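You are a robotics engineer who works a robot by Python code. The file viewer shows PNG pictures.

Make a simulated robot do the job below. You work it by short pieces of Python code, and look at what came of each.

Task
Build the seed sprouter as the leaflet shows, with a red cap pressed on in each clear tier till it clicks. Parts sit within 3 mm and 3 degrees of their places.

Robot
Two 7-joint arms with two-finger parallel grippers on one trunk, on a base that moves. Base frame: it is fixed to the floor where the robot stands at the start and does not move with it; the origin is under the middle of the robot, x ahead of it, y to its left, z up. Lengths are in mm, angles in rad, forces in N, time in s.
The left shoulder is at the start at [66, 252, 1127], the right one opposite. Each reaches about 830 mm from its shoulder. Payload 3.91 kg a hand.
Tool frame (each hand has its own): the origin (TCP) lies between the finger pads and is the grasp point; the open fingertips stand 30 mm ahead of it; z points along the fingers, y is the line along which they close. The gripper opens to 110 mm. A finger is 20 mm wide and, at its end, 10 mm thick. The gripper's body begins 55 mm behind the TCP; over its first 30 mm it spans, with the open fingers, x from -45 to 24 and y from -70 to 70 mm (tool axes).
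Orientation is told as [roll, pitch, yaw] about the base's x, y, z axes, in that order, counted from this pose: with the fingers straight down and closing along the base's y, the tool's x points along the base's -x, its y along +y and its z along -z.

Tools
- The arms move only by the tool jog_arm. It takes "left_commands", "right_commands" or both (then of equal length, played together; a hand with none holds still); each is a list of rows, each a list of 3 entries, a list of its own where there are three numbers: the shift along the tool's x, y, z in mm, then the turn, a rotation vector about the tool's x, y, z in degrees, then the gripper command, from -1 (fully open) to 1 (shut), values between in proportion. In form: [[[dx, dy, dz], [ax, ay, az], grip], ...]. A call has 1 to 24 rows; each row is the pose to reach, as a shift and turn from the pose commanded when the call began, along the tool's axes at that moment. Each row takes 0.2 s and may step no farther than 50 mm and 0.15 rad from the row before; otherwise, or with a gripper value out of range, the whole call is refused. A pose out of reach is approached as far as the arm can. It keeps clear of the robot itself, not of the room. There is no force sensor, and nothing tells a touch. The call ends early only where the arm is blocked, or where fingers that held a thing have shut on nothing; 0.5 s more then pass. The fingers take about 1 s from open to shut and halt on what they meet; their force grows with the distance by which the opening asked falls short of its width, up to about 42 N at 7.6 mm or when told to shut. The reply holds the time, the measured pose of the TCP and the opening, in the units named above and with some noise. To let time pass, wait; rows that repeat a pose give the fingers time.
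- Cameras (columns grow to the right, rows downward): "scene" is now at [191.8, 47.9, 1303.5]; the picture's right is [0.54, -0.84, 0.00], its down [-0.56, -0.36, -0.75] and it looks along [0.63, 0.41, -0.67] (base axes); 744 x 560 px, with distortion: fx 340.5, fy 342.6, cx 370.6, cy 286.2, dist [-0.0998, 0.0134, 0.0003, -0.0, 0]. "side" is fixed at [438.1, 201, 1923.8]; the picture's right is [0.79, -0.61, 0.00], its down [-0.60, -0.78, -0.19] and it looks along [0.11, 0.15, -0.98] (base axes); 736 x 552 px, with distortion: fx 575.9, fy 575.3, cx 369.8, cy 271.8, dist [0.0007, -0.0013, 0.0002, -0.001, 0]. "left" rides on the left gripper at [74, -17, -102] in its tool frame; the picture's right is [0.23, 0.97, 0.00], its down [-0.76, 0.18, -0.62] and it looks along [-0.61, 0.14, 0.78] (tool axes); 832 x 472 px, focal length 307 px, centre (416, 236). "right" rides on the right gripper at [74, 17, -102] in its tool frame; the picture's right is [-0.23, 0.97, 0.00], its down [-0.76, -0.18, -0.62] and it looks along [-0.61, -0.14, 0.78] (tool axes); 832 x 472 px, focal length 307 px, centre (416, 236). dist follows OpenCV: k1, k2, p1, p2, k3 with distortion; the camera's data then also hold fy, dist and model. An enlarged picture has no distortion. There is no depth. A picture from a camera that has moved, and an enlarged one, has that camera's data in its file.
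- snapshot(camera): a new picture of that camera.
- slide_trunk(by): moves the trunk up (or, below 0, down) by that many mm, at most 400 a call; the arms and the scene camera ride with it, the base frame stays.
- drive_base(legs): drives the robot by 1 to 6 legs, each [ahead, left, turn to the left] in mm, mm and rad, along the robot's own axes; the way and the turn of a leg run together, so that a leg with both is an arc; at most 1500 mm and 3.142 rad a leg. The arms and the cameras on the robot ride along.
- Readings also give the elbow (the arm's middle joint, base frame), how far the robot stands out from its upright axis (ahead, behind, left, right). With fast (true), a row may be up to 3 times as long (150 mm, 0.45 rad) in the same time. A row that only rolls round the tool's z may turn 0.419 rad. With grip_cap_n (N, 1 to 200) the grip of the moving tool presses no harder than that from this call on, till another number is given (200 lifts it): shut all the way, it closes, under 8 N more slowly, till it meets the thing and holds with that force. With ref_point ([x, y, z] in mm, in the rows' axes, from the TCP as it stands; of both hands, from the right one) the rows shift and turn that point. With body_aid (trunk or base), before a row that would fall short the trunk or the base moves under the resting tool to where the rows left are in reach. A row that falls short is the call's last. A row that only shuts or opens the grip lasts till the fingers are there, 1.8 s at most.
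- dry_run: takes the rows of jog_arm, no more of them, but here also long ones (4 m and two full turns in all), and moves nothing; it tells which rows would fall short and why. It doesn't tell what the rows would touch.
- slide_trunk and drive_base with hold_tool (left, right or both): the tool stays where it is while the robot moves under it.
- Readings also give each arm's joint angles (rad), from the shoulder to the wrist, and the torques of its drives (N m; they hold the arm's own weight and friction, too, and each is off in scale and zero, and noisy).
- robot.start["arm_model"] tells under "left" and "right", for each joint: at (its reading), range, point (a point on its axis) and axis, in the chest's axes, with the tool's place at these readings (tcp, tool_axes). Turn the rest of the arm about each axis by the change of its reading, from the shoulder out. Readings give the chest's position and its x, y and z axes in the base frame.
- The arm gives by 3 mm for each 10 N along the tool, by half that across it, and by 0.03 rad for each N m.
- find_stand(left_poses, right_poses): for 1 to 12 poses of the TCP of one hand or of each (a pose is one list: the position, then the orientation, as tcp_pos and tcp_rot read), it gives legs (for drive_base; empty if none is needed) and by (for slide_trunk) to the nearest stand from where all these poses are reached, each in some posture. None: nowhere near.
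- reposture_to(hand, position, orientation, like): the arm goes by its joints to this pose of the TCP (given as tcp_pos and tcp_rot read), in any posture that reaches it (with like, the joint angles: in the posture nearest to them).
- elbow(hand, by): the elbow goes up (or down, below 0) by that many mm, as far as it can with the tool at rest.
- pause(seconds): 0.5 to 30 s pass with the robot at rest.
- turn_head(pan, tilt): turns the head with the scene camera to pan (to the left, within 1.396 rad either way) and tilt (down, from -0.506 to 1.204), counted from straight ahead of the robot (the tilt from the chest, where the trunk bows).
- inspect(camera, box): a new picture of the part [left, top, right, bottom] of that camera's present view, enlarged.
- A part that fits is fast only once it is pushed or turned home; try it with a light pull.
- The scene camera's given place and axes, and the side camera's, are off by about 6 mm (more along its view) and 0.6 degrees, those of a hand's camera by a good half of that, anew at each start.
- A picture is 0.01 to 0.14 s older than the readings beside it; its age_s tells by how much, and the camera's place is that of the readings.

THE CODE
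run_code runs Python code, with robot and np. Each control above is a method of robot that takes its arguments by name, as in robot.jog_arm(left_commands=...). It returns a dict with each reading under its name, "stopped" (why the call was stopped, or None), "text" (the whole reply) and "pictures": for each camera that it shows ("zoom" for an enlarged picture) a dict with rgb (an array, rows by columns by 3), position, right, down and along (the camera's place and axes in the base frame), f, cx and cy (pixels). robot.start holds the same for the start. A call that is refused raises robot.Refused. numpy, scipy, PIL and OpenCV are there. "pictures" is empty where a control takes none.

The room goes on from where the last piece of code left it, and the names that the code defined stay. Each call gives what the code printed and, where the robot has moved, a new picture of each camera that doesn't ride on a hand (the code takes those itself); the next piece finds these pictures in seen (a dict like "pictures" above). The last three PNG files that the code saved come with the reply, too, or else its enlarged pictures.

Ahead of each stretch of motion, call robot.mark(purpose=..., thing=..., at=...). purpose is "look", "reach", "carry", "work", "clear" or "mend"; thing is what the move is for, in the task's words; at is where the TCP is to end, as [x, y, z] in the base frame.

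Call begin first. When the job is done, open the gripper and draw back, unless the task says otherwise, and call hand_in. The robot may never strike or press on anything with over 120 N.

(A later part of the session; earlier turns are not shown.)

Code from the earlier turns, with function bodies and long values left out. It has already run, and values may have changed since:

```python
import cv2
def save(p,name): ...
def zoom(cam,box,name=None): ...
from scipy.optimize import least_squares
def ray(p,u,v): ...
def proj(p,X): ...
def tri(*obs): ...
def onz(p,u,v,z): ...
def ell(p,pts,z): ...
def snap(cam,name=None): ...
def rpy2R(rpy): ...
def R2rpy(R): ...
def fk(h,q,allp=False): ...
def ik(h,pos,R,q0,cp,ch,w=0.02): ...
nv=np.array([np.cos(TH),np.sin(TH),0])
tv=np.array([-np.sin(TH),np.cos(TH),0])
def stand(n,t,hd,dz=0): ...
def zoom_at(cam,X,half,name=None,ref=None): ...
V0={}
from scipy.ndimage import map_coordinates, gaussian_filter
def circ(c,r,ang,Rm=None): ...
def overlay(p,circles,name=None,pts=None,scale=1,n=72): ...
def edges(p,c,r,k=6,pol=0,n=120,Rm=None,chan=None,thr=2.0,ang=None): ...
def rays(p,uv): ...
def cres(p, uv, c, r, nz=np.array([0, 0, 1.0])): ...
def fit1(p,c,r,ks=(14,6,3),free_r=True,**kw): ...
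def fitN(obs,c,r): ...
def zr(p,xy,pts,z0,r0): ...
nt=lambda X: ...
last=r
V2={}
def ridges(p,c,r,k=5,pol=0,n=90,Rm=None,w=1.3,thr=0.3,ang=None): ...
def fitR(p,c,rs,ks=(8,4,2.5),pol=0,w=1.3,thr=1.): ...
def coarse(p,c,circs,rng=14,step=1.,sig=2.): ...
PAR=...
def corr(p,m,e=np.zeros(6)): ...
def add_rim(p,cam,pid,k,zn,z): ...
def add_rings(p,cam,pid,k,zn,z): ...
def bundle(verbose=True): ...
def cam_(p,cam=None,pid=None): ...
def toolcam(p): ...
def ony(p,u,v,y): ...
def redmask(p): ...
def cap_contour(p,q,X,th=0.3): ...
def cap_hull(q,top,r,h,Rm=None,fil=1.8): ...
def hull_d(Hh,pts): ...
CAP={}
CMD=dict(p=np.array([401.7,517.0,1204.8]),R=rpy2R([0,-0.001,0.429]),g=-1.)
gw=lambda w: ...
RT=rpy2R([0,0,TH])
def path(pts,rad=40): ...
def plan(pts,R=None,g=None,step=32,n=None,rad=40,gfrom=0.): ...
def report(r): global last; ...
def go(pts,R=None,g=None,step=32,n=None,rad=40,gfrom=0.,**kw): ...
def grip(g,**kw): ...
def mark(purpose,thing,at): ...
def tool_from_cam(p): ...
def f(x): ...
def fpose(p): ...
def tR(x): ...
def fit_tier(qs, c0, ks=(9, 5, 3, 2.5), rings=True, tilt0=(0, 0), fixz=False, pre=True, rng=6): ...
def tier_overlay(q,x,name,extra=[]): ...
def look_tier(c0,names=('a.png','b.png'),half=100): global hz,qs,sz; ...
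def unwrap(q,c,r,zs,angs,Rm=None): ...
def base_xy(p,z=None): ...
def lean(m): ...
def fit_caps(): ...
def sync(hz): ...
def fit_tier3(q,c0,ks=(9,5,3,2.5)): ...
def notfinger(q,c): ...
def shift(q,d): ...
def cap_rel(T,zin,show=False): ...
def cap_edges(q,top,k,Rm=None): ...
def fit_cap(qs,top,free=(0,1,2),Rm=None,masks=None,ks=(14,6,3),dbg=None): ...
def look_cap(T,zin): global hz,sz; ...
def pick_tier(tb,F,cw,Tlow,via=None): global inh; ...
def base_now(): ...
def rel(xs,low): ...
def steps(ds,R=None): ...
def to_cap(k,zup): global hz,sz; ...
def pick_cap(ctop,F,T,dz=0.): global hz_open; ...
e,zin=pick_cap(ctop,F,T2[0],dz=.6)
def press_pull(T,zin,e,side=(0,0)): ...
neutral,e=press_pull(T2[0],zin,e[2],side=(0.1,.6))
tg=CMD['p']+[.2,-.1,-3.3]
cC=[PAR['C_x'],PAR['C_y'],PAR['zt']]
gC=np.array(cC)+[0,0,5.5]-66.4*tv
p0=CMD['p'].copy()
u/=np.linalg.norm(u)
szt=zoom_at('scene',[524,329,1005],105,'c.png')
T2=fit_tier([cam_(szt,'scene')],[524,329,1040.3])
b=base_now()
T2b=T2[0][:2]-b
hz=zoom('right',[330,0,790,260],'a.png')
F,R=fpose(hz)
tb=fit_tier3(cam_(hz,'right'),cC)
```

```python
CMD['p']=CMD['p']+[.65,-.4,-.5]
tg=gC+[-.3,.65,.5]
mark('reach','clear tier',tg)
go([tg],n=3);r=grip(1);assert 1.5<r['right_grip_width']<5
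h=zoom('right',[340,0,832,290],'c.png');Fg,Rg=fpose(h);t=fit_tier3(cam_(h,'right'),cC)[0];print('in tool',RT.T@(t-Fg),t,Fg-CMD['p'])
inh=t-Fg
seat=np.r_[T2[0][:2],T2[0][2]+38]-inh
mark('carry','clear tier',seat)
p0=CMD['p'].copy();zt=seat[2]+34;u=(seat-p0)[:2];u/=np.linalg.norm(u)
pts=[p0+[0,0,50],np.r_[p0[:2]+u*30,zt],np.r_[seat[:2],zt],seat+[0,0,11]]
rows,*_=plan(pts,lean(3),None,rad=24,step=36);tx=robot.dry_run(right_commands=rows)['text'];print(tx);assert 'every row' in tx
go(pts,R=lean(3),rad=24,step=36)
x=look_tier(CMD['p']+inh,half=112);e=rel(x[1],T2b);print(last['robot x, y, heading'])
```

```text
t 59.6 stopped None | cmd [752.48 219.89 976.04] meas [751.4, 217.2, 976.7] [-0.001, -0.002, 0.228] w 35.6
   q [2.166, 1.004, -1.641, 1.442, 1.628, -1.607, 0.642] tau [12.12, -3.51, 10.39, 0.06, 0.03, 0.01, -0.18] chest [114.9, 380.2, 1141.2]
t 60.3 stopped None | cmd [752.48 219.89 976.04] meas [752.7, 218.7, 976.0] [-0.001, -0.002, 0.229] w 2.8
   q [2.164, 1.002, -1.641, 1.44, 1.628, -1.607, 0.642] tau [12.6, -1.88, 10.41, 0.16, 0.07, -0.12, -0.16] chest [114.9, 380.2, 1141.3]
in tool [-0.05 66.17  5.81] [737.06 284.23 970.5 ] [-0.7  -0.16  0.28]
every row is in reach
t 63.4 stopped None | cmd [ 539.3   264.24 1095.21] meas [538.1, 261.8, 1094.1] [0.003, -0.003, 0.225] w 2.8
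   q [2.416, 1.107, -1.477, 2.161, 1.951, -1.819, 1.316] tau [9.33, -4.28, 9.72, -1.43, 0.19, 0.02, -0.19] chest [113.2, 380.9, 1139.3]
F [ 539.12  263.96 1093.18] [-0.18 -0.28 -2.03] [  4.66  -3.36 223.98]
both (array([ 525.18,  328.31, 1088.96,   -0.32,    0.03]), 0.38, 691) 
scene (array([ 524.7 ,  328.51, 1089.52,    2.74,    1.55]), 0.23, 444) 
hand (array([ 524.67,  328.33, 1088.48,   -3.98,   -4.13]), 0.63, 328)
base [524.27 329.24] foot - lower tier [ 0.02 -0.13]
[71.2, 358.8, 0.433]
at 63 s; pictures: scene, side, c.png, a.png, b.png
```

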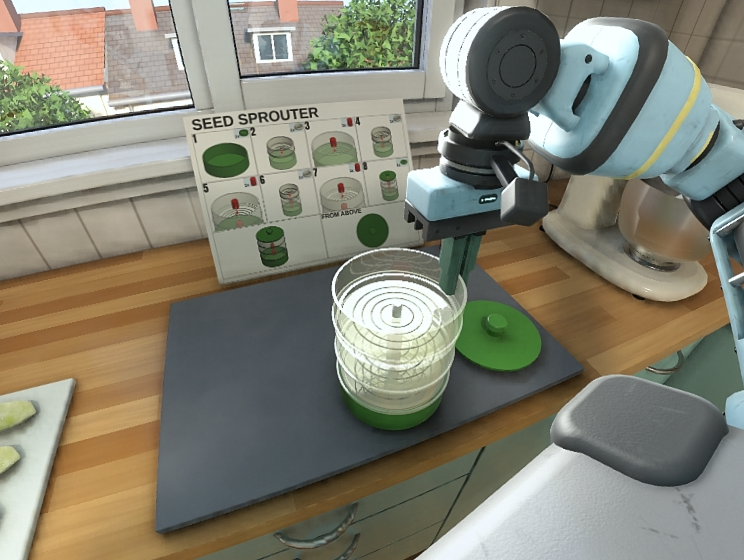

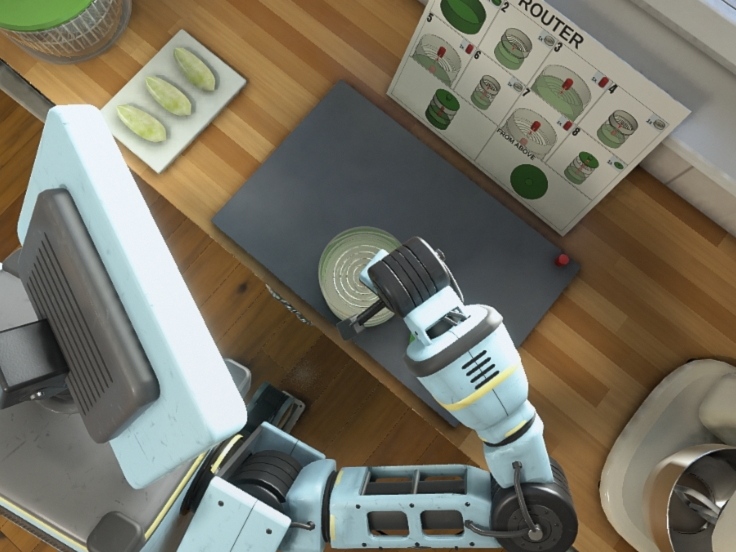

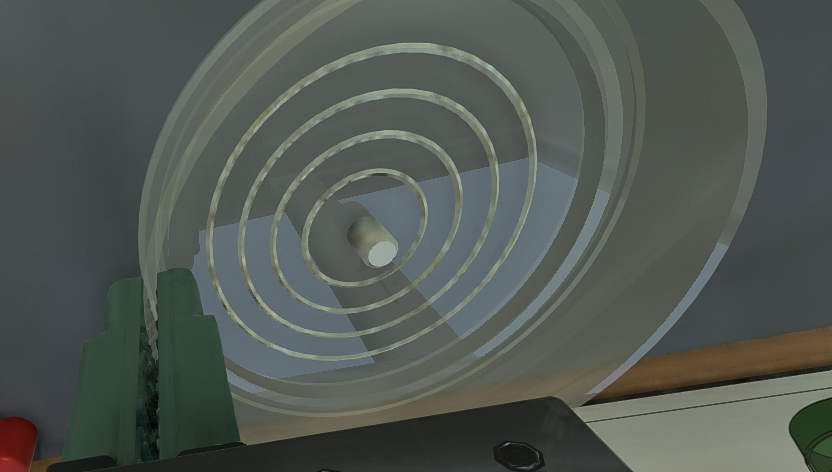

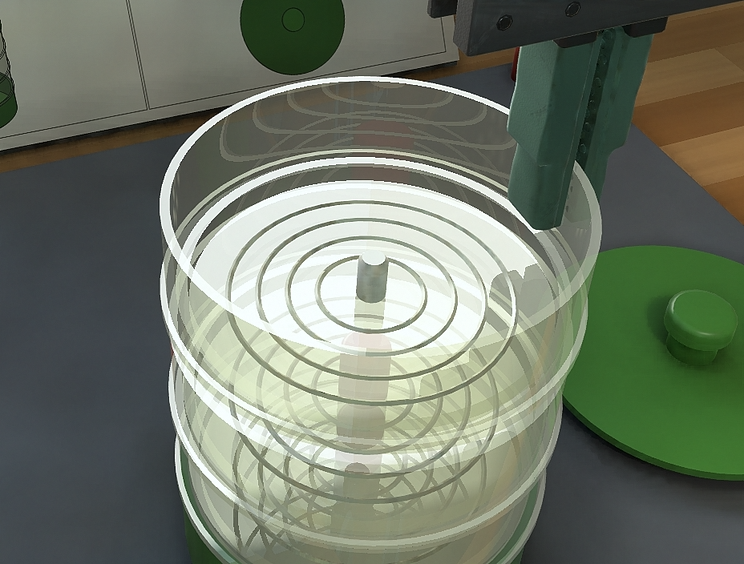

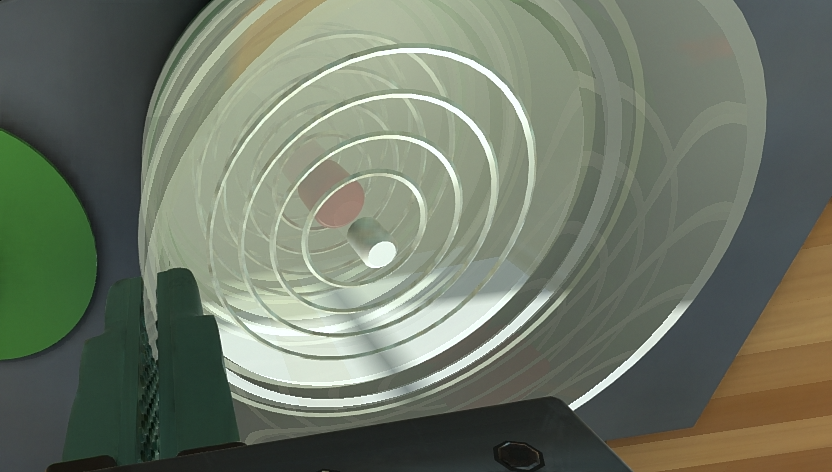

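```python
mark('carry','clear tier',CMD['p']-[0,0,11.5])
go([CMD['p']-[0,0,8.3]],n=3)
x=look_tier([524.6,328.7,1081.3],half=112);e=rel(x[1],T2b)
if x[1][2]<1081.8 and np.linalg.norm(e)<.7:
    go([CMD['p']-[0,0,3.2]],n=2)
    x=look_tier([524.6,328.7,1078.6],half=112);e=rel(x[1],T2b)
```

```text
t 64.3 stopped None | cmd [ 539.3   264.24 1086.91] meas [538.0, 262.8, 1087.8] [0.003, -0.003, 0.225] w 2.8
   q [2.4, 1.114, -1.484, 2.173, 1.936, -1.805, 1.316] tau [9.44, -4.41, 9.14, -1.02, 0.02, 0.07, -0.17] chest [113.2, 380.9, 1139.3]
F [ 538.78  264.19 1086.9 ] [-0.51 -0.04 -0.01] [  5.17  -1.07 223.08]
both (array([ 524.59,  328.35, 1082.04,    1.39,    4.01]), 0.34, 762) 
scene (array([ 524.67,  328.29, 1081.93,    2.4 ,    3.07]), 0.23, 441) 
hand (array([ 524.44,  328.53, 1082.24,   -3.99,    0.65]), 0.68, 332)
base [524.3  329.22] foot - lower tier [-0.11 -0.36]
at 64 s; pictures: scene, side, a.png, b.png
```

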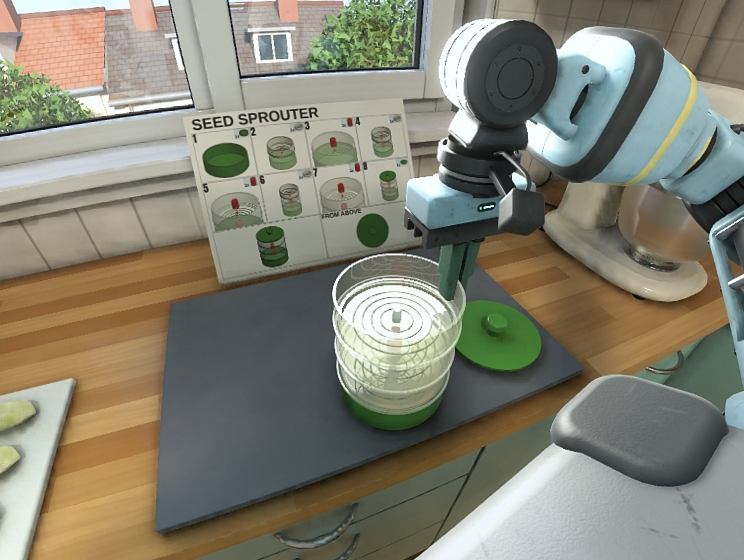

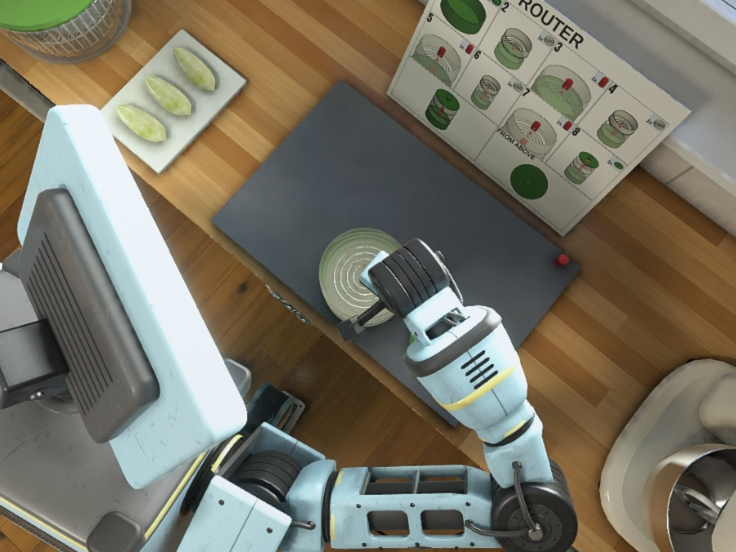

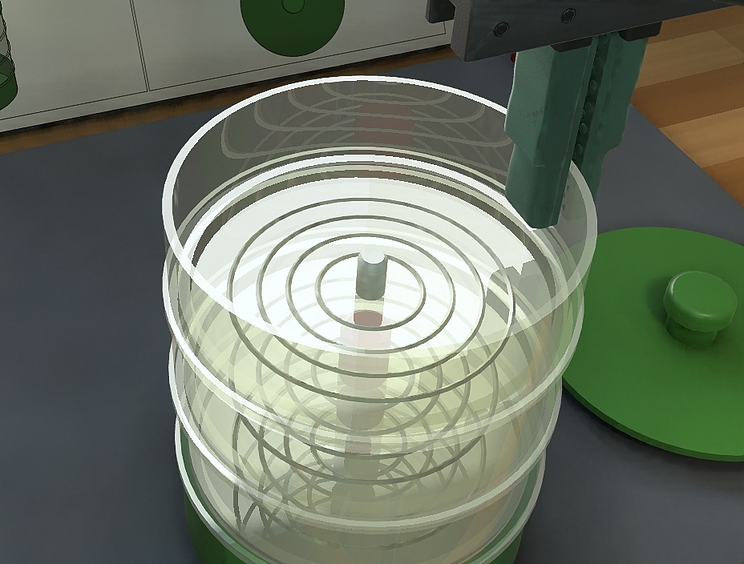

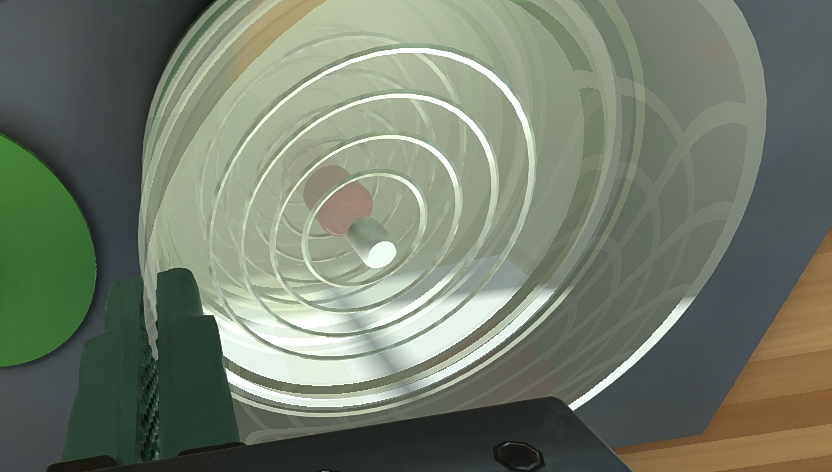

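```python
mark('carry','clear tier',CMD['p']+[0,.15,-3.9])
go([CMD['p']+[0,.15,-3.9]],n=2)
x=look_tier([524.6,328.7,1078.6],half=112);e=rel(x[1],T2b)
```

```text
t 64.8 stopped None | cmd [ 539.3   264.39 1083.01] meas [539.0, 261.4, 1084.1] [0.003, -0.003, 0.225] w 2.8
   q [2.393, 1.117, -1.485, 2.178, 1.929, -1.799, 1.314] tau [8.47, -4.06, 8.93, -1.11, 0.14, 0.03, -0.17] chest [113.2, 380.9, 1139.4]
F [ 540.34  263.37 1083.19] [ 1.04 -1.02  0.18] [  3.82  -3.31 223.86]
both (array([ 525.58,  327.89, 1077.69,    2.53,   -1.87]), 0.38, 679) 
scene (array([ 524.7 ,  328.05, 1078.53,    1.67,    2.39]), 0.22, 436) 
hand (array([ 527.01,  327.74, 1077.28,   12.51,   12.94]), 0.45, 312)
base [524.23 329.21] foot - lower tier [ 0.03 -0.61]
at 65 s; pictures: scene, side, a.png, b.png
```

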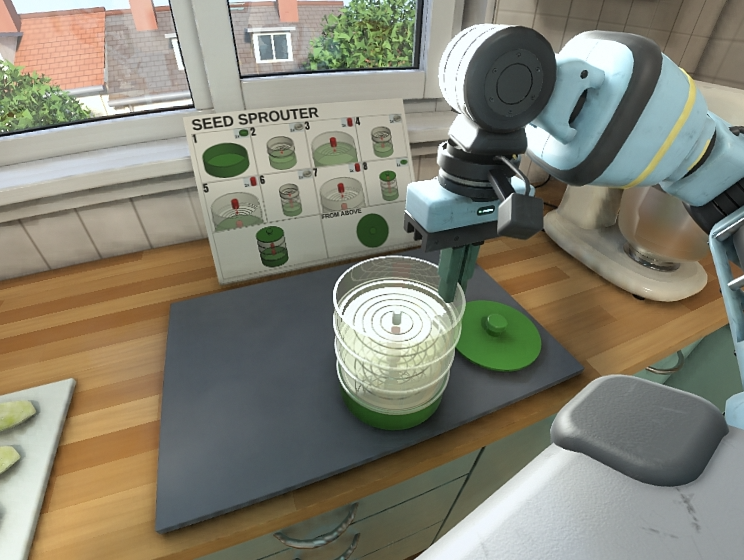

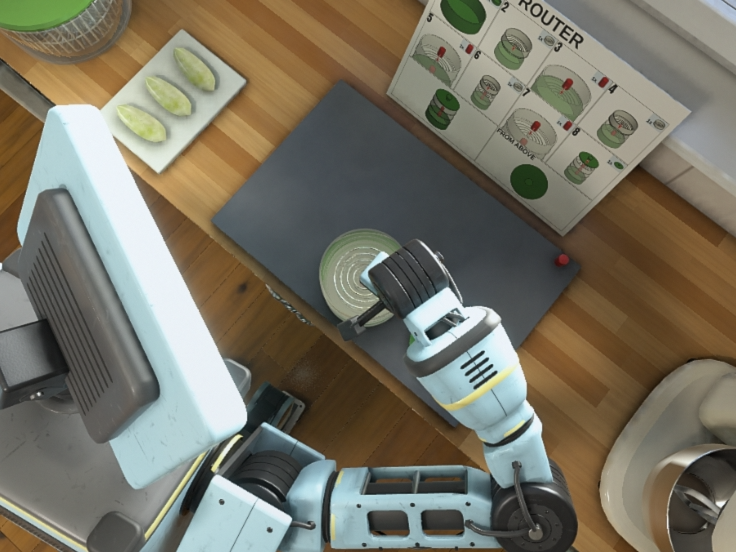

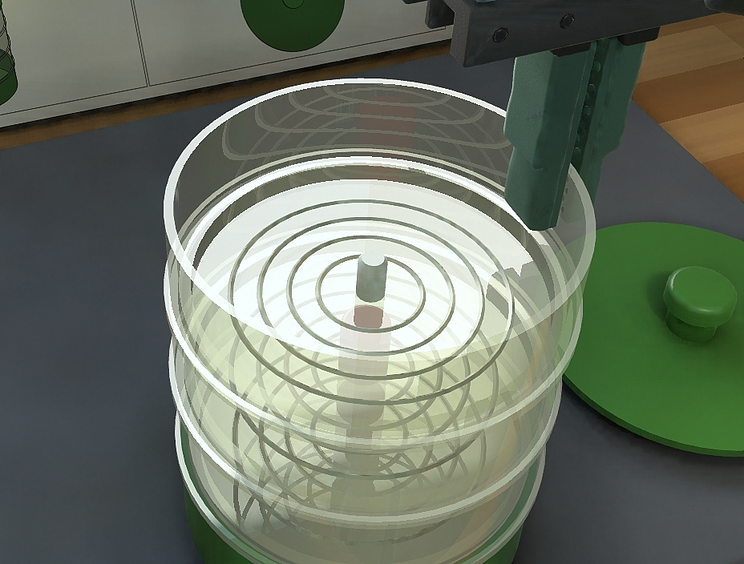

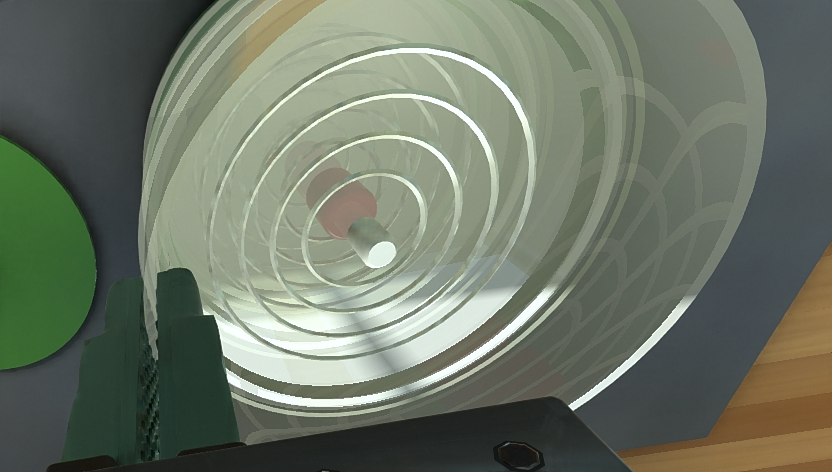

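```python
ctop,F=to_cap('c2',1138)
szt=zoom_at('scene',[524,329,1040],115,'c.png')
T3=fit_tier([cam_(szt,'scene')],[524.6,328.2,1078.5]);b=base_now();print(T3,b)
```

```text
t 65.6 stopped None | cmd [ 539.3   264.39 1083.01] meas [539.0, 262.1, 1082.2] [0.003, -0.003, 0.225] w 33.9
   q [2.391, 1.119, -1.485, 2.18, 1.927, -1.798, 1.314] tau [8.69, -4.34, 9.26, -1.07, 0.13, -0.07, -0.15] chest [113.1, 380.9, 1139.4]
every row is in reach
t 69.0 stopped None | cmd [826.69 160.06 988.54] meas [825.9, 158.5, 989.7] [0.003, -0.003, 0.225] w 33.9
   q [2.157, 0.904, -1.618, 0.986, 1.609, -1.641, 0.288] tau [13.58, -3.18, 9.05, 0.26, 0.12, -0.23, -0.11] chest [113.0, 381.0, 1139.5]
[ 0.16 -0.92 -0.42] [  3.36  -2.26 224.41]
(array([827.22, 160.18, 947.94]), 0.47, 100) (array([826.77, 160.15, 948.9 ]), 0.25, 100) [-0.6   0.93 40.18]
(array([ 524.84,  328.1 , 1078.38,   -0.39,    1.69]), 0.22, 453) [524.3  329.18]
at 69 s; pictures: scene, side, a.png, c.png
```

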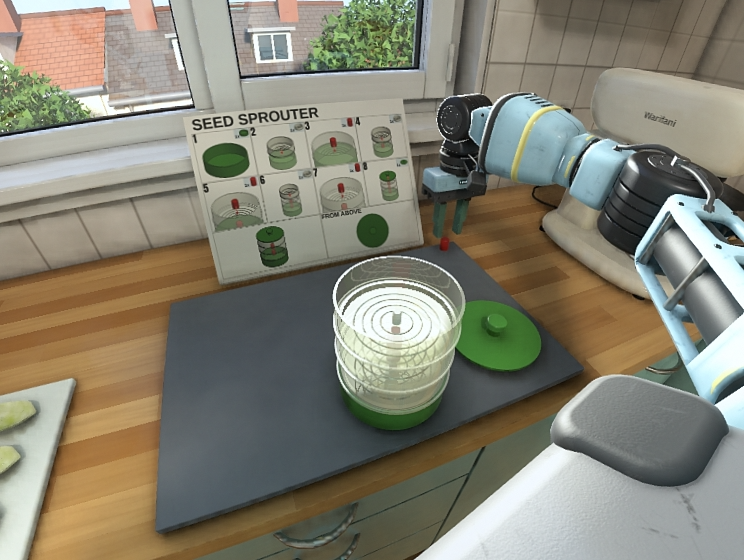

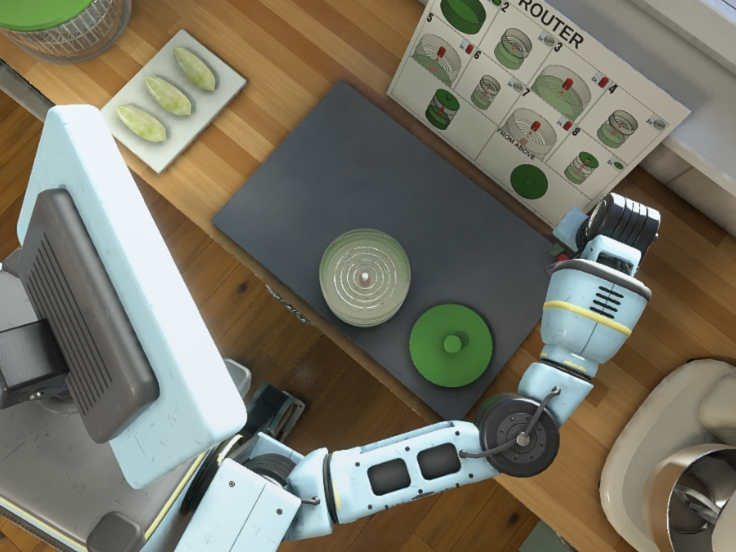

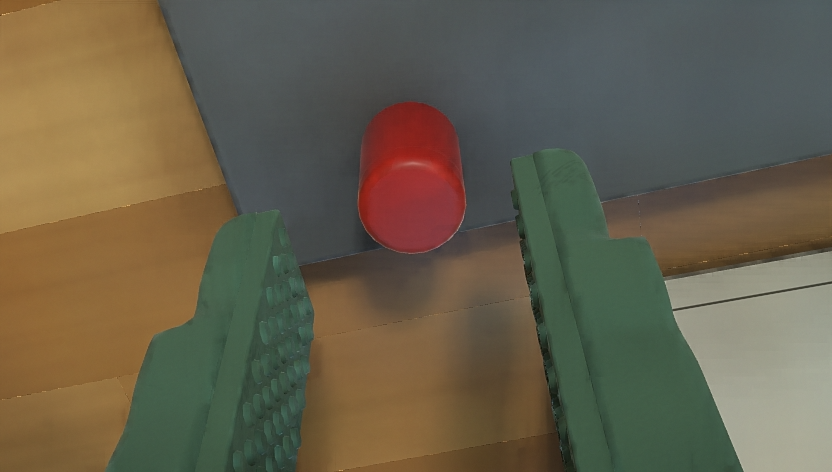

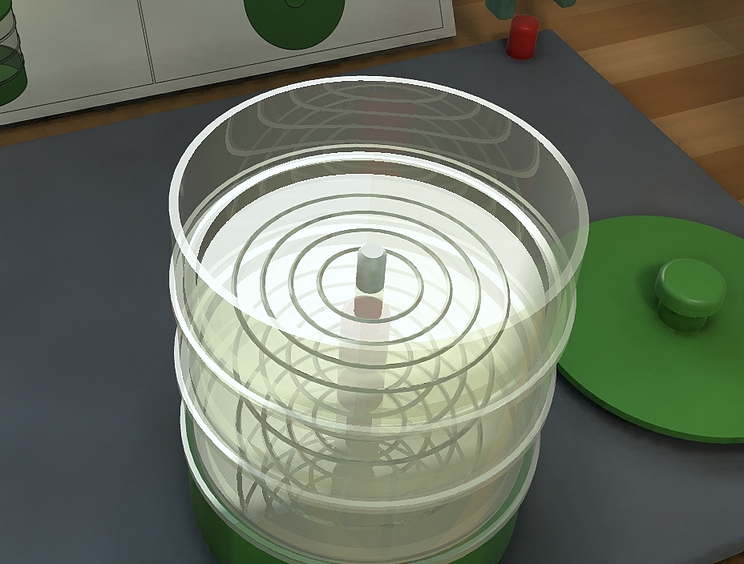

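```python
CMD['p']=CMD['p']+[0,-.5,0]
tg=CAP['c2'][:3]+[0,.3,12.9]
mark('reach','red cap',tg)
go([tg],n=3,g=gw(28))
hz_open=zoom('right',[330,110,510,260],'c.png');Fg,R=fpose(hz_open);q=cam_(hz_open,'right')
a=fit_cap([q],ctop,(0,1));b=fit_cap([q],a[0],ks=(4,3));d=R.T@(b[0]-Fg);print(R.T@(a[0]-Fg),d)
assert abs(d[0])<2.5 and abs(d[1])<2.5
r=grip(1);assert 14<r['right_grip_width']<19
zin=d[2]+.4;T=T3[0]
tg=np.r_[T[:2],T[2]-26.3+24.1+zin+4]+nv*(d[0]-.2)
mark('carry','red cap',tg-[0,0,10])
p0=CMD['p'].copy();zt=T[2]+60;u=(p0-tg)[:2];u/=np.linalg.norm(u)
pts=[p0+[0,0,55],np.r_[tg[:2]+u*135,zt],np.r_[tg[:2],zt],tg]
rows,*_=plan(pts,None,None,rad=28,step=40);tx=robot.dry_run(right_commands=rows)['text'];print(tx);assert 'every row' in tx
go(pts,rad=28,step=40)
e=look_cap(T,zin)
```

```text
t 70.0 stopped None | cmd [826.69 160.36 960.84] meas [825.9, 158.2, 962.0] [0.003, -0.005, 0.225] w 28.0
   q [2.105, 0.909, -1.611, 0.998, 1.6, -1.592, 0.293] tau [13.23, -2.47, 8.71, 0.03, 0.07, -0.07, -0.12] chest [113.2, 380.9, 1139.4]
[ 0.48  0.8  12.63] [ 0.08  0.72 13.42]
t 70.6 stopped None | cmd [826.69 160.36 960.84] meas [825.9, 158.2, 962.0] [0.003, -0.005, 0.225] w 16.7
   q [2.105, 0.909, -1.611, 0.998, 1.6, -1.592, 0.293] tau [13.69, -2.45, 8.72, 0.38, 0.11, -0.15, -0.09] chest [113.1, 380.9, 1139.4]
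every row is in reach
t 74.2 stopped None | cmd [ 524.72  328.07 1094.  ] meas [524.2, 327.2, 1093.1] [0.003, -0.003, 0.225] w 16.7
   q [2.461, 0.908, -1.552, 2.115, 1.97, -1.726, 1.447] tau [9.84, -3.46, 9.13, -1.6, 0.09, -0.04, -0.18] chest [113.3, 381.0, 1139.2]
F [ 524.91  328.45 1093.94] [ 0.19  0.38 -0.06] [  2.78  -3.8  222.14]
tier hand (array([ 524.88,  327.52, 1078.34]), array([ 524.88,  327.52, 1078.35]), 0.31) 
tier scene (array([ 524.84,  328.09, 1078.26]), array([ 524.9 ,  328.09, 1078.25]), 0.27)
cap in tool [-0.21 -0.04 13.82] 0.13
hand: cap top - tier [0.28 0.98 1.78] [0.28 0.98 1.77]
scene: cap top - tier [0.4  0.91 1.77] 0.18
both (array([0.18, 0.98, 1.98]), 0.14, 101)
at 74 s; pictures: scene, side, c.png, a.png, b.png
```

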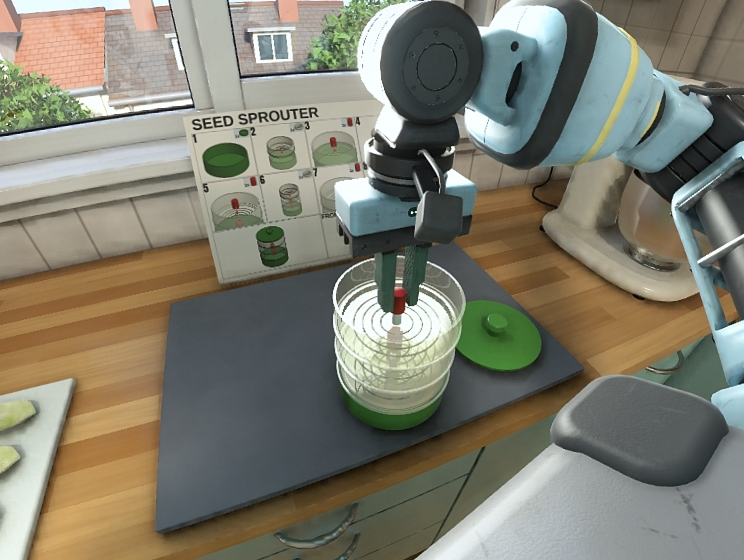

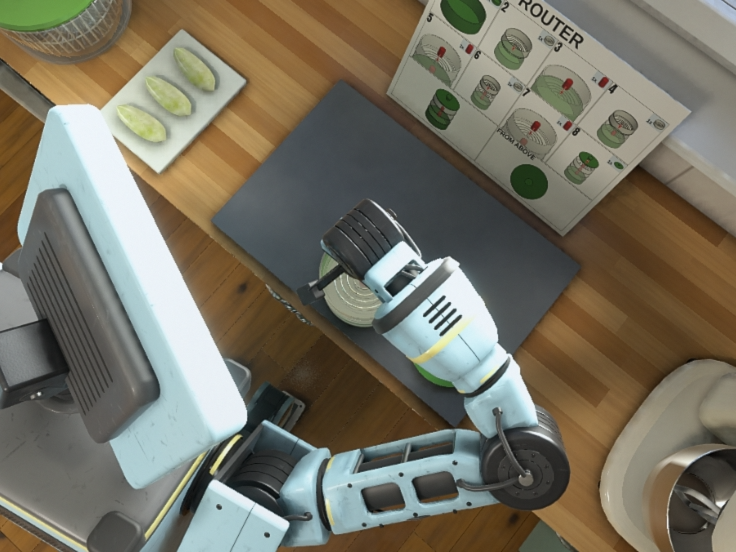

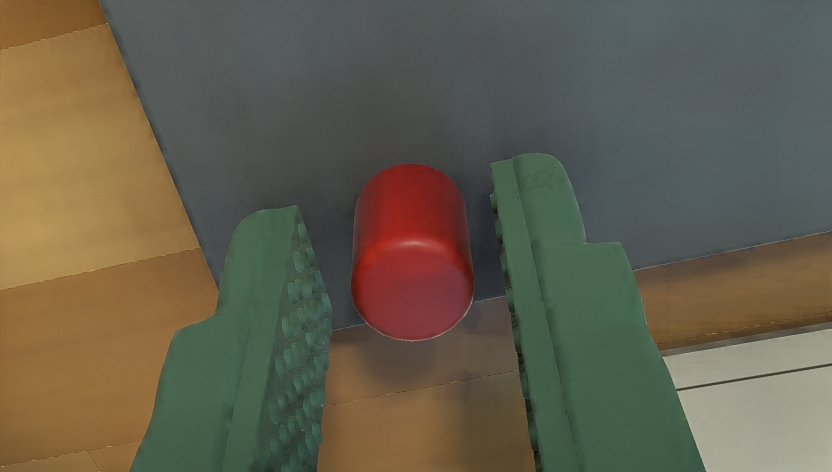

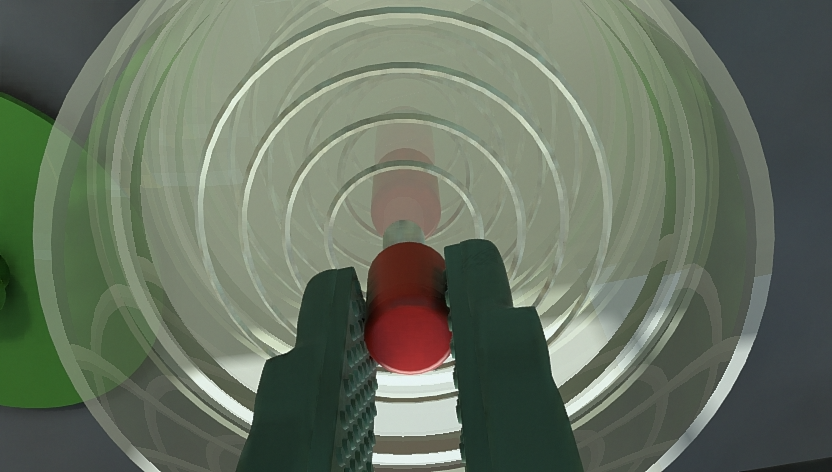

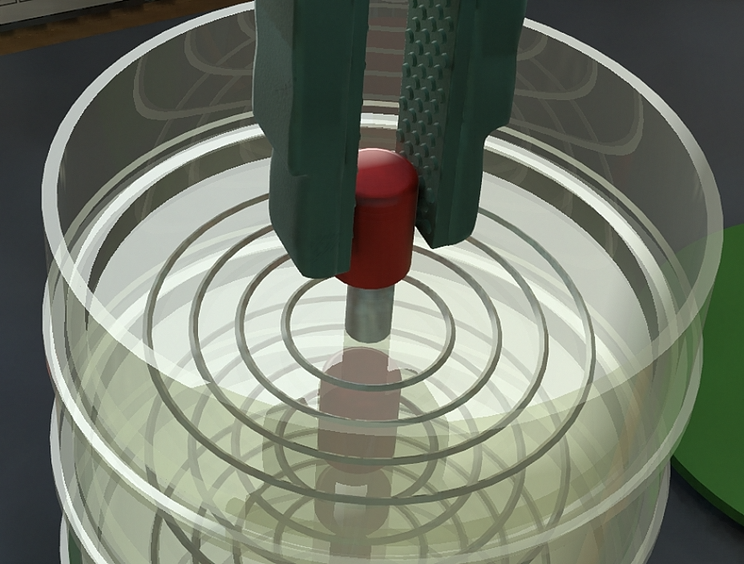

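```python
zin=13.6
mark('carry','red cap',CMD['p']+[-.1,-.6,-7.5])
steps([[-.1,-.5,-1.8],[-.1,-.6,-4.6],[-.1,-.6,-7.5]])
e=look_cap(T,zin)
if e[2][2]<-4.6 and np.linalg.norm(e[2][:2])<.8:
    neutral,e=press_pull(T,zin,e[2],side=(-.1,.2))
```

```text
t 75.3 stopped None | cmd [ 524.62  327.47 1086.5 ] meas [522.8, 326.0, 1086.5] [0.003, -0.005, 0.225] w 16.7
   q [2.449, 0.916, -1.557, 2.131, 1.955, -1.714, 1.449] tau [10.49, -4.27, 9.44, -1.62, 0.18, -0.23, -0.19] chest [113.2, 381.0, 1139.2]
F [ 524.97  327.42 1086.92] [ 0.35 -0.05  0.42] [  4.63  -3.86 224.63]
tier hand (array([ 525.35,  328.01, 1078.77]), array([ 525.36,  328.01, 1078.8 ]), 0.26) 
tier scene (array([ 524.86,  328.01, 1078.18]), array([ 524.91,  328.01, 1078.19]), 0.32)
cap in tool [-0.11  0.01 13.6 ] 0.11
hand: cap top - tier [-0.23 -0.48 -5.46] [-0.25 -0.48 -5.48]
scene: cap top - tier [-0.28 -0.44 -5.48] 0.28
both (array([-0.2 , -0.49, -5.57]), 0.15, 108)
t 76.5 stopped None | cmd [ 524.82  327.96 1066.57] meas [523.8, 326.9, 1074.4] [0.005, -0.009, 0.225] w 16.7
   q [2.421, 0.923, -1.566, 2.149, 1.922, -1.695, 1.454] tau [5.63, -5.58, 4.42, 0.31, 0.13, 0.25, -0.11] chest [113.0, 379.9, 1140.4]
F [ 524.41  327.64 1074.23] [-0.4  -0.31  7.66] [  5.58  -9.55 224.65]
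tier hand (array([ 524.75,  327.86, 1078.46]), array([ 524.76,  327.87, 1078.49]), 0.29) 
tier scene (array([ 524.68,  327.77, 1078.13]), array([ 524.71,  327.78, 1078.15]), 0.27)
cap in tool [-0.18  0.03 13.6 ] 0.2
hand: cap top - tier [ -0.06  -0.04 -17.83] [ -0.07  -0.05 -17.86]
scene: cap top - tier [ -0.07  -0.04 -17.86] 0.26
both (array([  0.01,  -0.06, -17.98]), 0.24, 119)
t 77.5 stopped None | cmd [ 524.72  328.16 1077.07] meas [524.3, 327.3, 1076.1] [0.003, -0.003, 0.227] w 16.7
   q [2.452, 0.922, -1.59, 2.143, 1.941, -1.688, 1.449] tau [10.8, -4.59, 10.2, -1.32, 0.08, -0.13, -0.21] chest [113.3, 380.4, 1139.3]
F [ 524.87  328.19 1076.01] [ 0.15  0.03 -1.05] [  4.08  -3.74 225.01]
tier hand (array([ 525.07,  328.32, 1080.22]), array([ 525.08,  328.32, 1080.25]), 0.34) 
tier scene (array([ 524.77,  327.78, 1080.81]), array([ 524.8 ,  327.79, 1080.83]), 0.3)
cap in tool [-0.09  0.01 13.6 ] 0.06
hand: cap top - tier [ -0.07  -0.04 -17.81] [ -0.08  -0.04 -17.83]
scene: cap top - tier [ -0.1   -0.01 -17.83] 0.28
both (array([ -0.02,  -0.04, -17.92]), 0.22, 120)
at 77 s; pictures: scene, side, a.png, b.png
```

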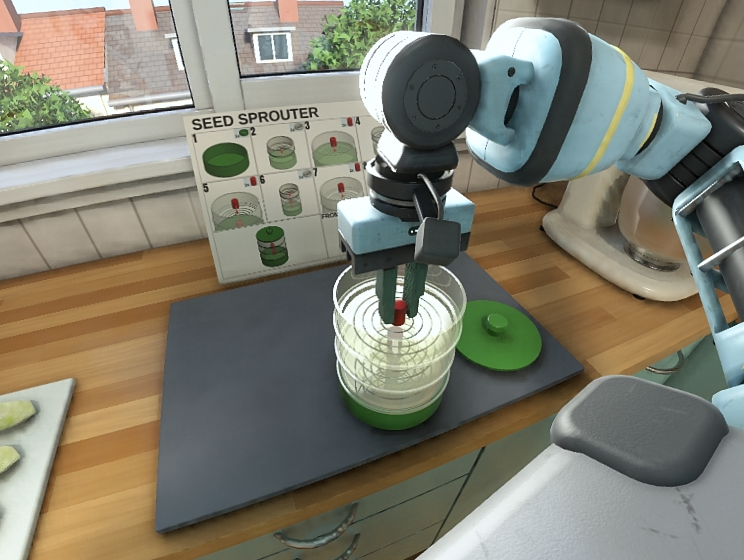

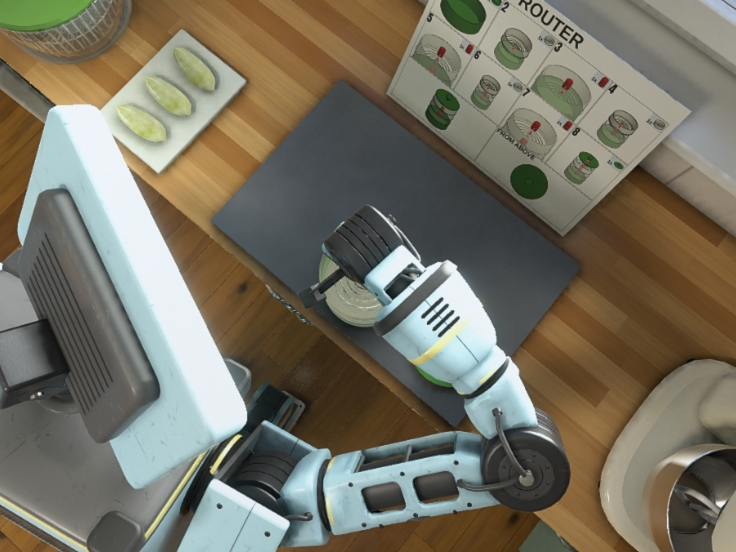

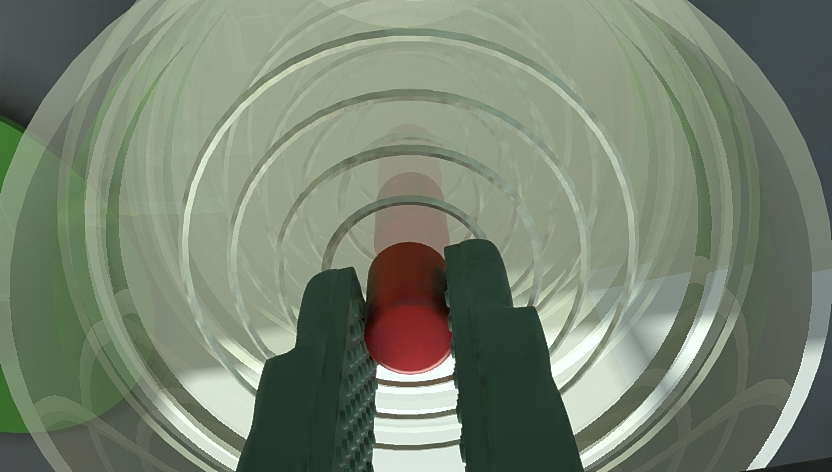

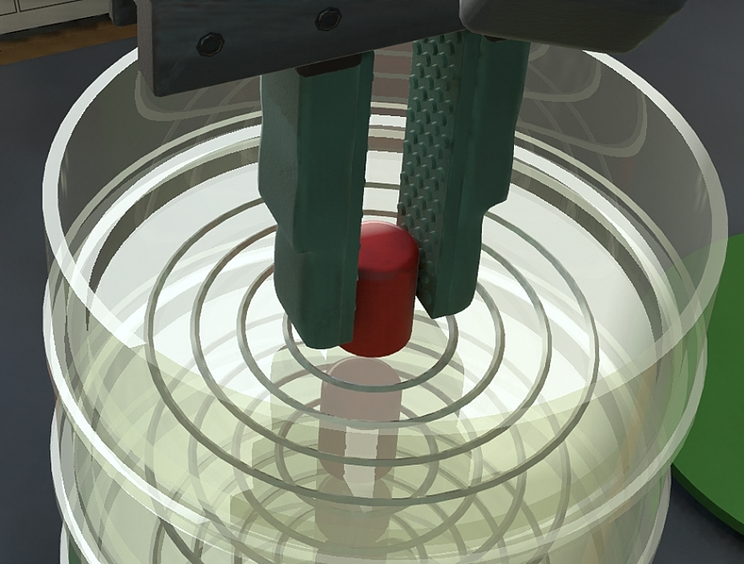

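```python
ql=[cam_(V2['scene','lid'],pid='scene2'),cam_(V0['scene','lid'],pid='scene0'),cam_(V0['side','lid'],pid='side0'),cam_(V2['right','lid'],pid='right2')]
def disc_hull(q,top,r,h,Rm=None):
    a=np.linspace(0,2*np.pi,180,endpoint=False);ax=np.array([0,0,1.]) if Rm is None else Rm[:,2];top=np.array(top,float)
    return cv2.convexHull(proj(q,np.r_[circ(top,r,a,Rm),circ(top-h*ax,r,a,Rm)]).astype(np.float32))[:,0].astype(float)
def hull_edges(q,Hh,k):
    im=gaussian_filter(np.asarray(q['rgb']).astype(float),(.7,.7,0));g=im[...,1]-im[...,2]*.6-im[...,0]*.4;H,W=g.shape
    Hc=np.r_[Hh,Hh[:1]];sl=np.r_[0,np.cumsum(np.linalg.norm(np.diff(Hc,axis=0),axis=1))];ss=np.linspace(0,sl[-1],140,endpoint=False)
    P=np.stack([np.interp(ss,sl,Hc[:,i]) for i in(0,1)],1);t=np.roll(P,-1,0)-np.roll(P,1,0);t/=np.linalg.norm(t,axis=1)[:,None]
    n=np.stack([t[:,1],-t[:,0]],1);n*=np.sign(((P-P.mean(0))*n).sum(1))[:,None];s=np.arange(-k,k+.01,.25);out=[]
    for p,m in zip(P,n):
        if not(k<p[0]<W-k-1 and k<p[1]<H-k-1): continue
        gr=-gaussian_filter(np.gradient(map_coordinates(g,[p[1]+s*m[1],p[0]+s*m[0]],order=1),.25),1.5);i=gr.argmax()
        if gr[i]>3 and 1<i<len(s)-2: out.append(p+s[i]*m)
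    return np.array(out)
def fit_lid(qs,x,free,ks=(20,8,4,3)):
    x=np.array(x,float);free=list(free)
    for k in ks:
        ob=[(q,hull_edges(q,disc_hull(q,x[:3],x[5],x[6],tR(x)),k)) for q in qs]
        def X(d):
            y=x.copy();y[free]+=d-1;return y
        def f(d):
            y=X(d);return np.concatenate([hull_d(disc_hull(q,y[:3],y[5],y[6],tR(y)),E) for q,E in ob])
        hs=[.5 if i in(3,4) else .04 for i in free]
        s=least_squares(f,np.ones(len(free)),loss='cauchy',f_scale=max(.6,k/4),jac=lambda d:np.stack([(f(d+e*h)-f(d-e*h))/(2*h) for e,h in zip(np.eye(len(d)),hs)],1));x=X(s.x)
    return x,round(float(np.median(np.abs(s.fun))),2),len(s.fun)
LID=fit_lid(ql,[581,163,936,0,0,70,3],(0,1,2,5,6));print(LID);LID=LID[0]
print('knob top',tri((ql[0],391,245),(ql[1],386,234),(ql[3],344,248)))
q=ql[1];overlay(q,[([*LID[:2],960],14),([*LID[:2],949],15),([*LID[:2],LID[2]],11),(LID[:3],LID[5])],'a.png',scale=2,n=40)
```

```text
(array([581.51, 162.1 , 936.16,   0.  ,   0.  ,  69.9 ,   4.2 ]), 0.23, 547)
knob top (array([581.01, 162.22, 957.74]), [0.55, 1.04, 1.57])
at 77 s; pictures: a.png
```

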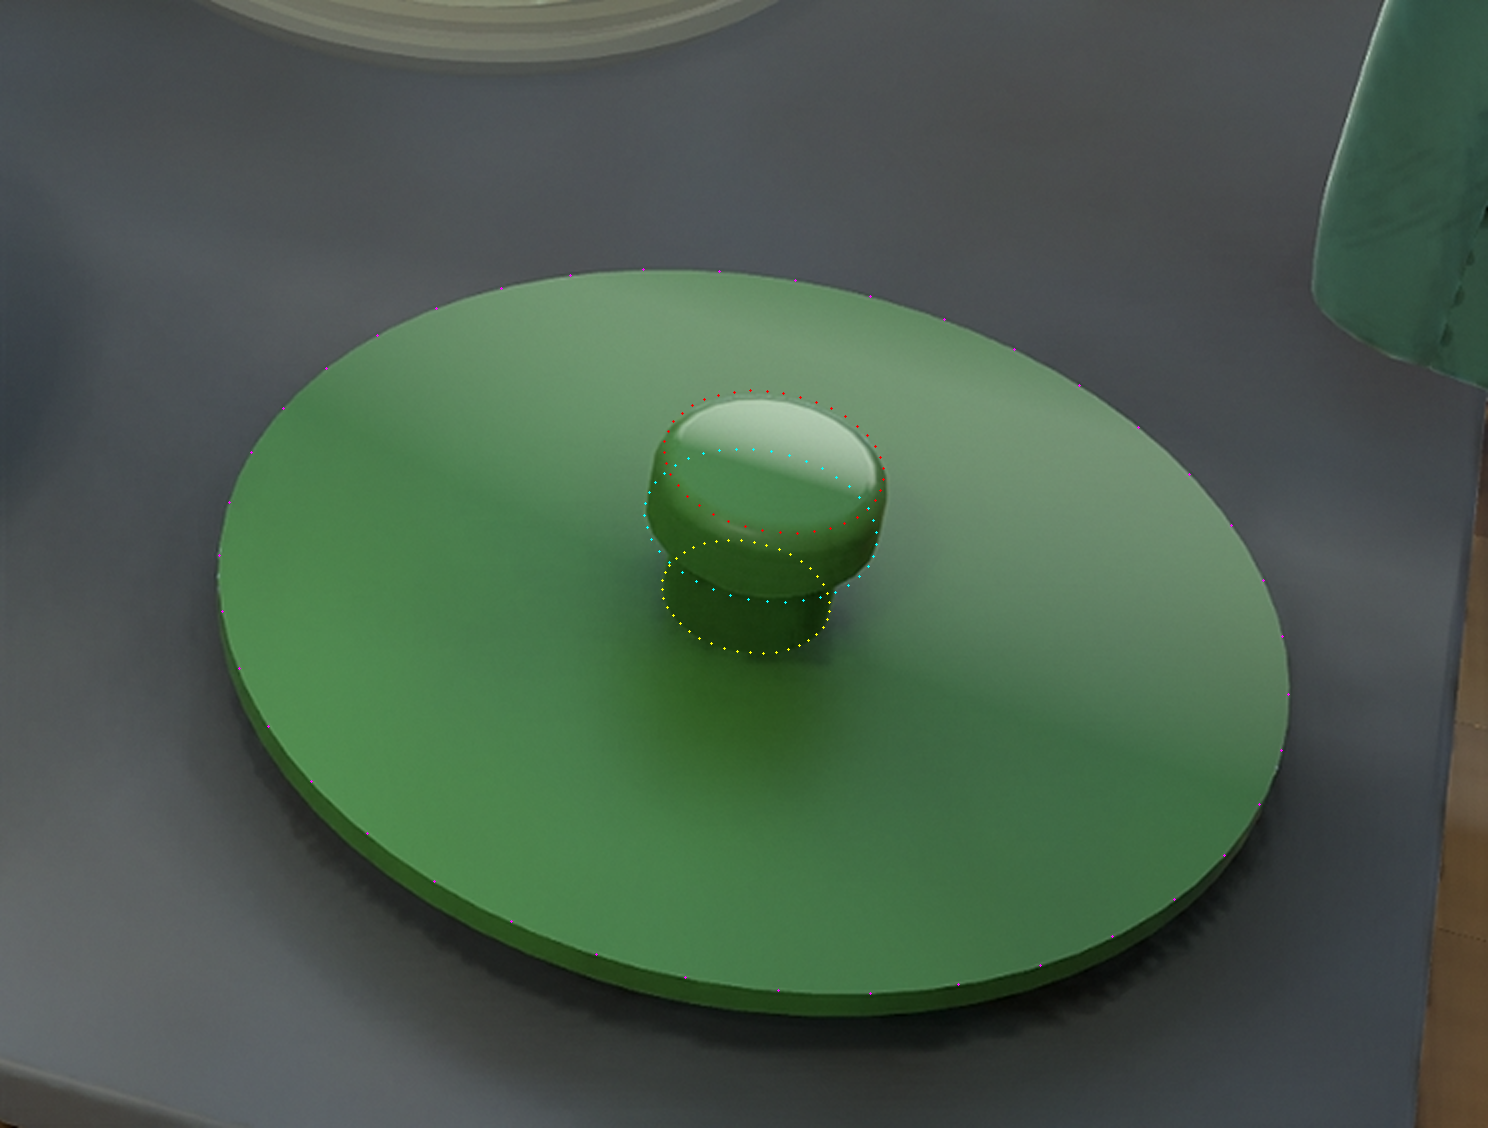

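```python
tg=CMD['p']+[-.2,.5,-3.2]
mark('work','red cap',tg)
go([tg],n=2)
mark('clear','red cap',tg+[0,0,64])
grip(gw(34))
gL=np.r_[LID[:2],970.5]
mark('reach','lid',gL)
p0=CMD['p'].copy()
pts=[np.r_[p0[:2],1138],np.r_[gL[:2],1138],gL+[0,0,34]]
rows,*_=plan(pts,None,gw(50),rad=28,step=42);tx=robot.dry_run(right_commands=rows)['text'];print(tx);assert 'every row' in tx
go(pts,g=gw(50),rad=28,step=42,gfrom=.25)
szt=zoom_at('scene',[524,329,1040],115,'c.png')
T3=fit_tier([cam_(szt,'scene')],[524.6,328.2,1078.5]);b=base_now();print(T3,b);T3b=T3[0][:2]-b
hz=zoom('right',[220,0,620,260],'a.png');F,R=fpose(hz);print(F-CMD['p'],R2rpy(R)*1000)
a=fit_lid([cam_(hz,'right')],LID,(0,1,2));print(a,RT.T@(a[0][:3]-F))
```

```text
t 78.0 stopped None | cmd [ 524.52  328.66 1073.87] meas [523.5, 327.9, 1075.6] [0.003, -0.003, 0.227] w 16.7
   q [2.447, 0.92, -1.592, 2.149, 1.936, -1.682, 1.452] tau [9.32, -4.89, 8.75, -1.26, 0.0, 0.09, -0.05] chest [113.4, 380.4, 1139.3]
t 78.6 stopped None | cmd [ 524.52  328.66 1073.87] meas [523.4, 328.1, 1075.6] [0.003, -0.003, 0.227] w 33.8
   q [2.447, 0.92, -1.59, 2.149, 1.936, -1.682, 1.454] tau [10.69, -3.66, 9.49, -1.01, 0.06, -0.03, -0.14] chest [113.3, 380.4, 1139.3]
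every row is in reach
t 81.5 stopped None | cmd [ 581.51  162.1  1004.5 ] meas [580.8, 162.8, 1004.7] [-0.001, 0.007, 0.225] w 49.5
   q [2.286, 1.433, -1.613, 2.171, 1.712, -1.716, 0.953] tau [7.58, -4.19, 9.23, 0.24, 0.01, -0.07, -0.18] chest [113.4, 380.3, 1139.0]
(array([ 523.79,  328.89, 1078.43,   -0.4 ,    1.9 ]), 0.23, 451) [524.27 329.33]
[ 0.59  2.09 -0.46] [  0.89   4.74 226.39]
(array([581.76, 162.69, 935.96,   0.  ,   0.  ,  69.9 ,   4.2 ]), 0.01, 122) [ 0.66 -1.38 68.07]
at 81 s; pictures: scene, side, c.png, a.png
```

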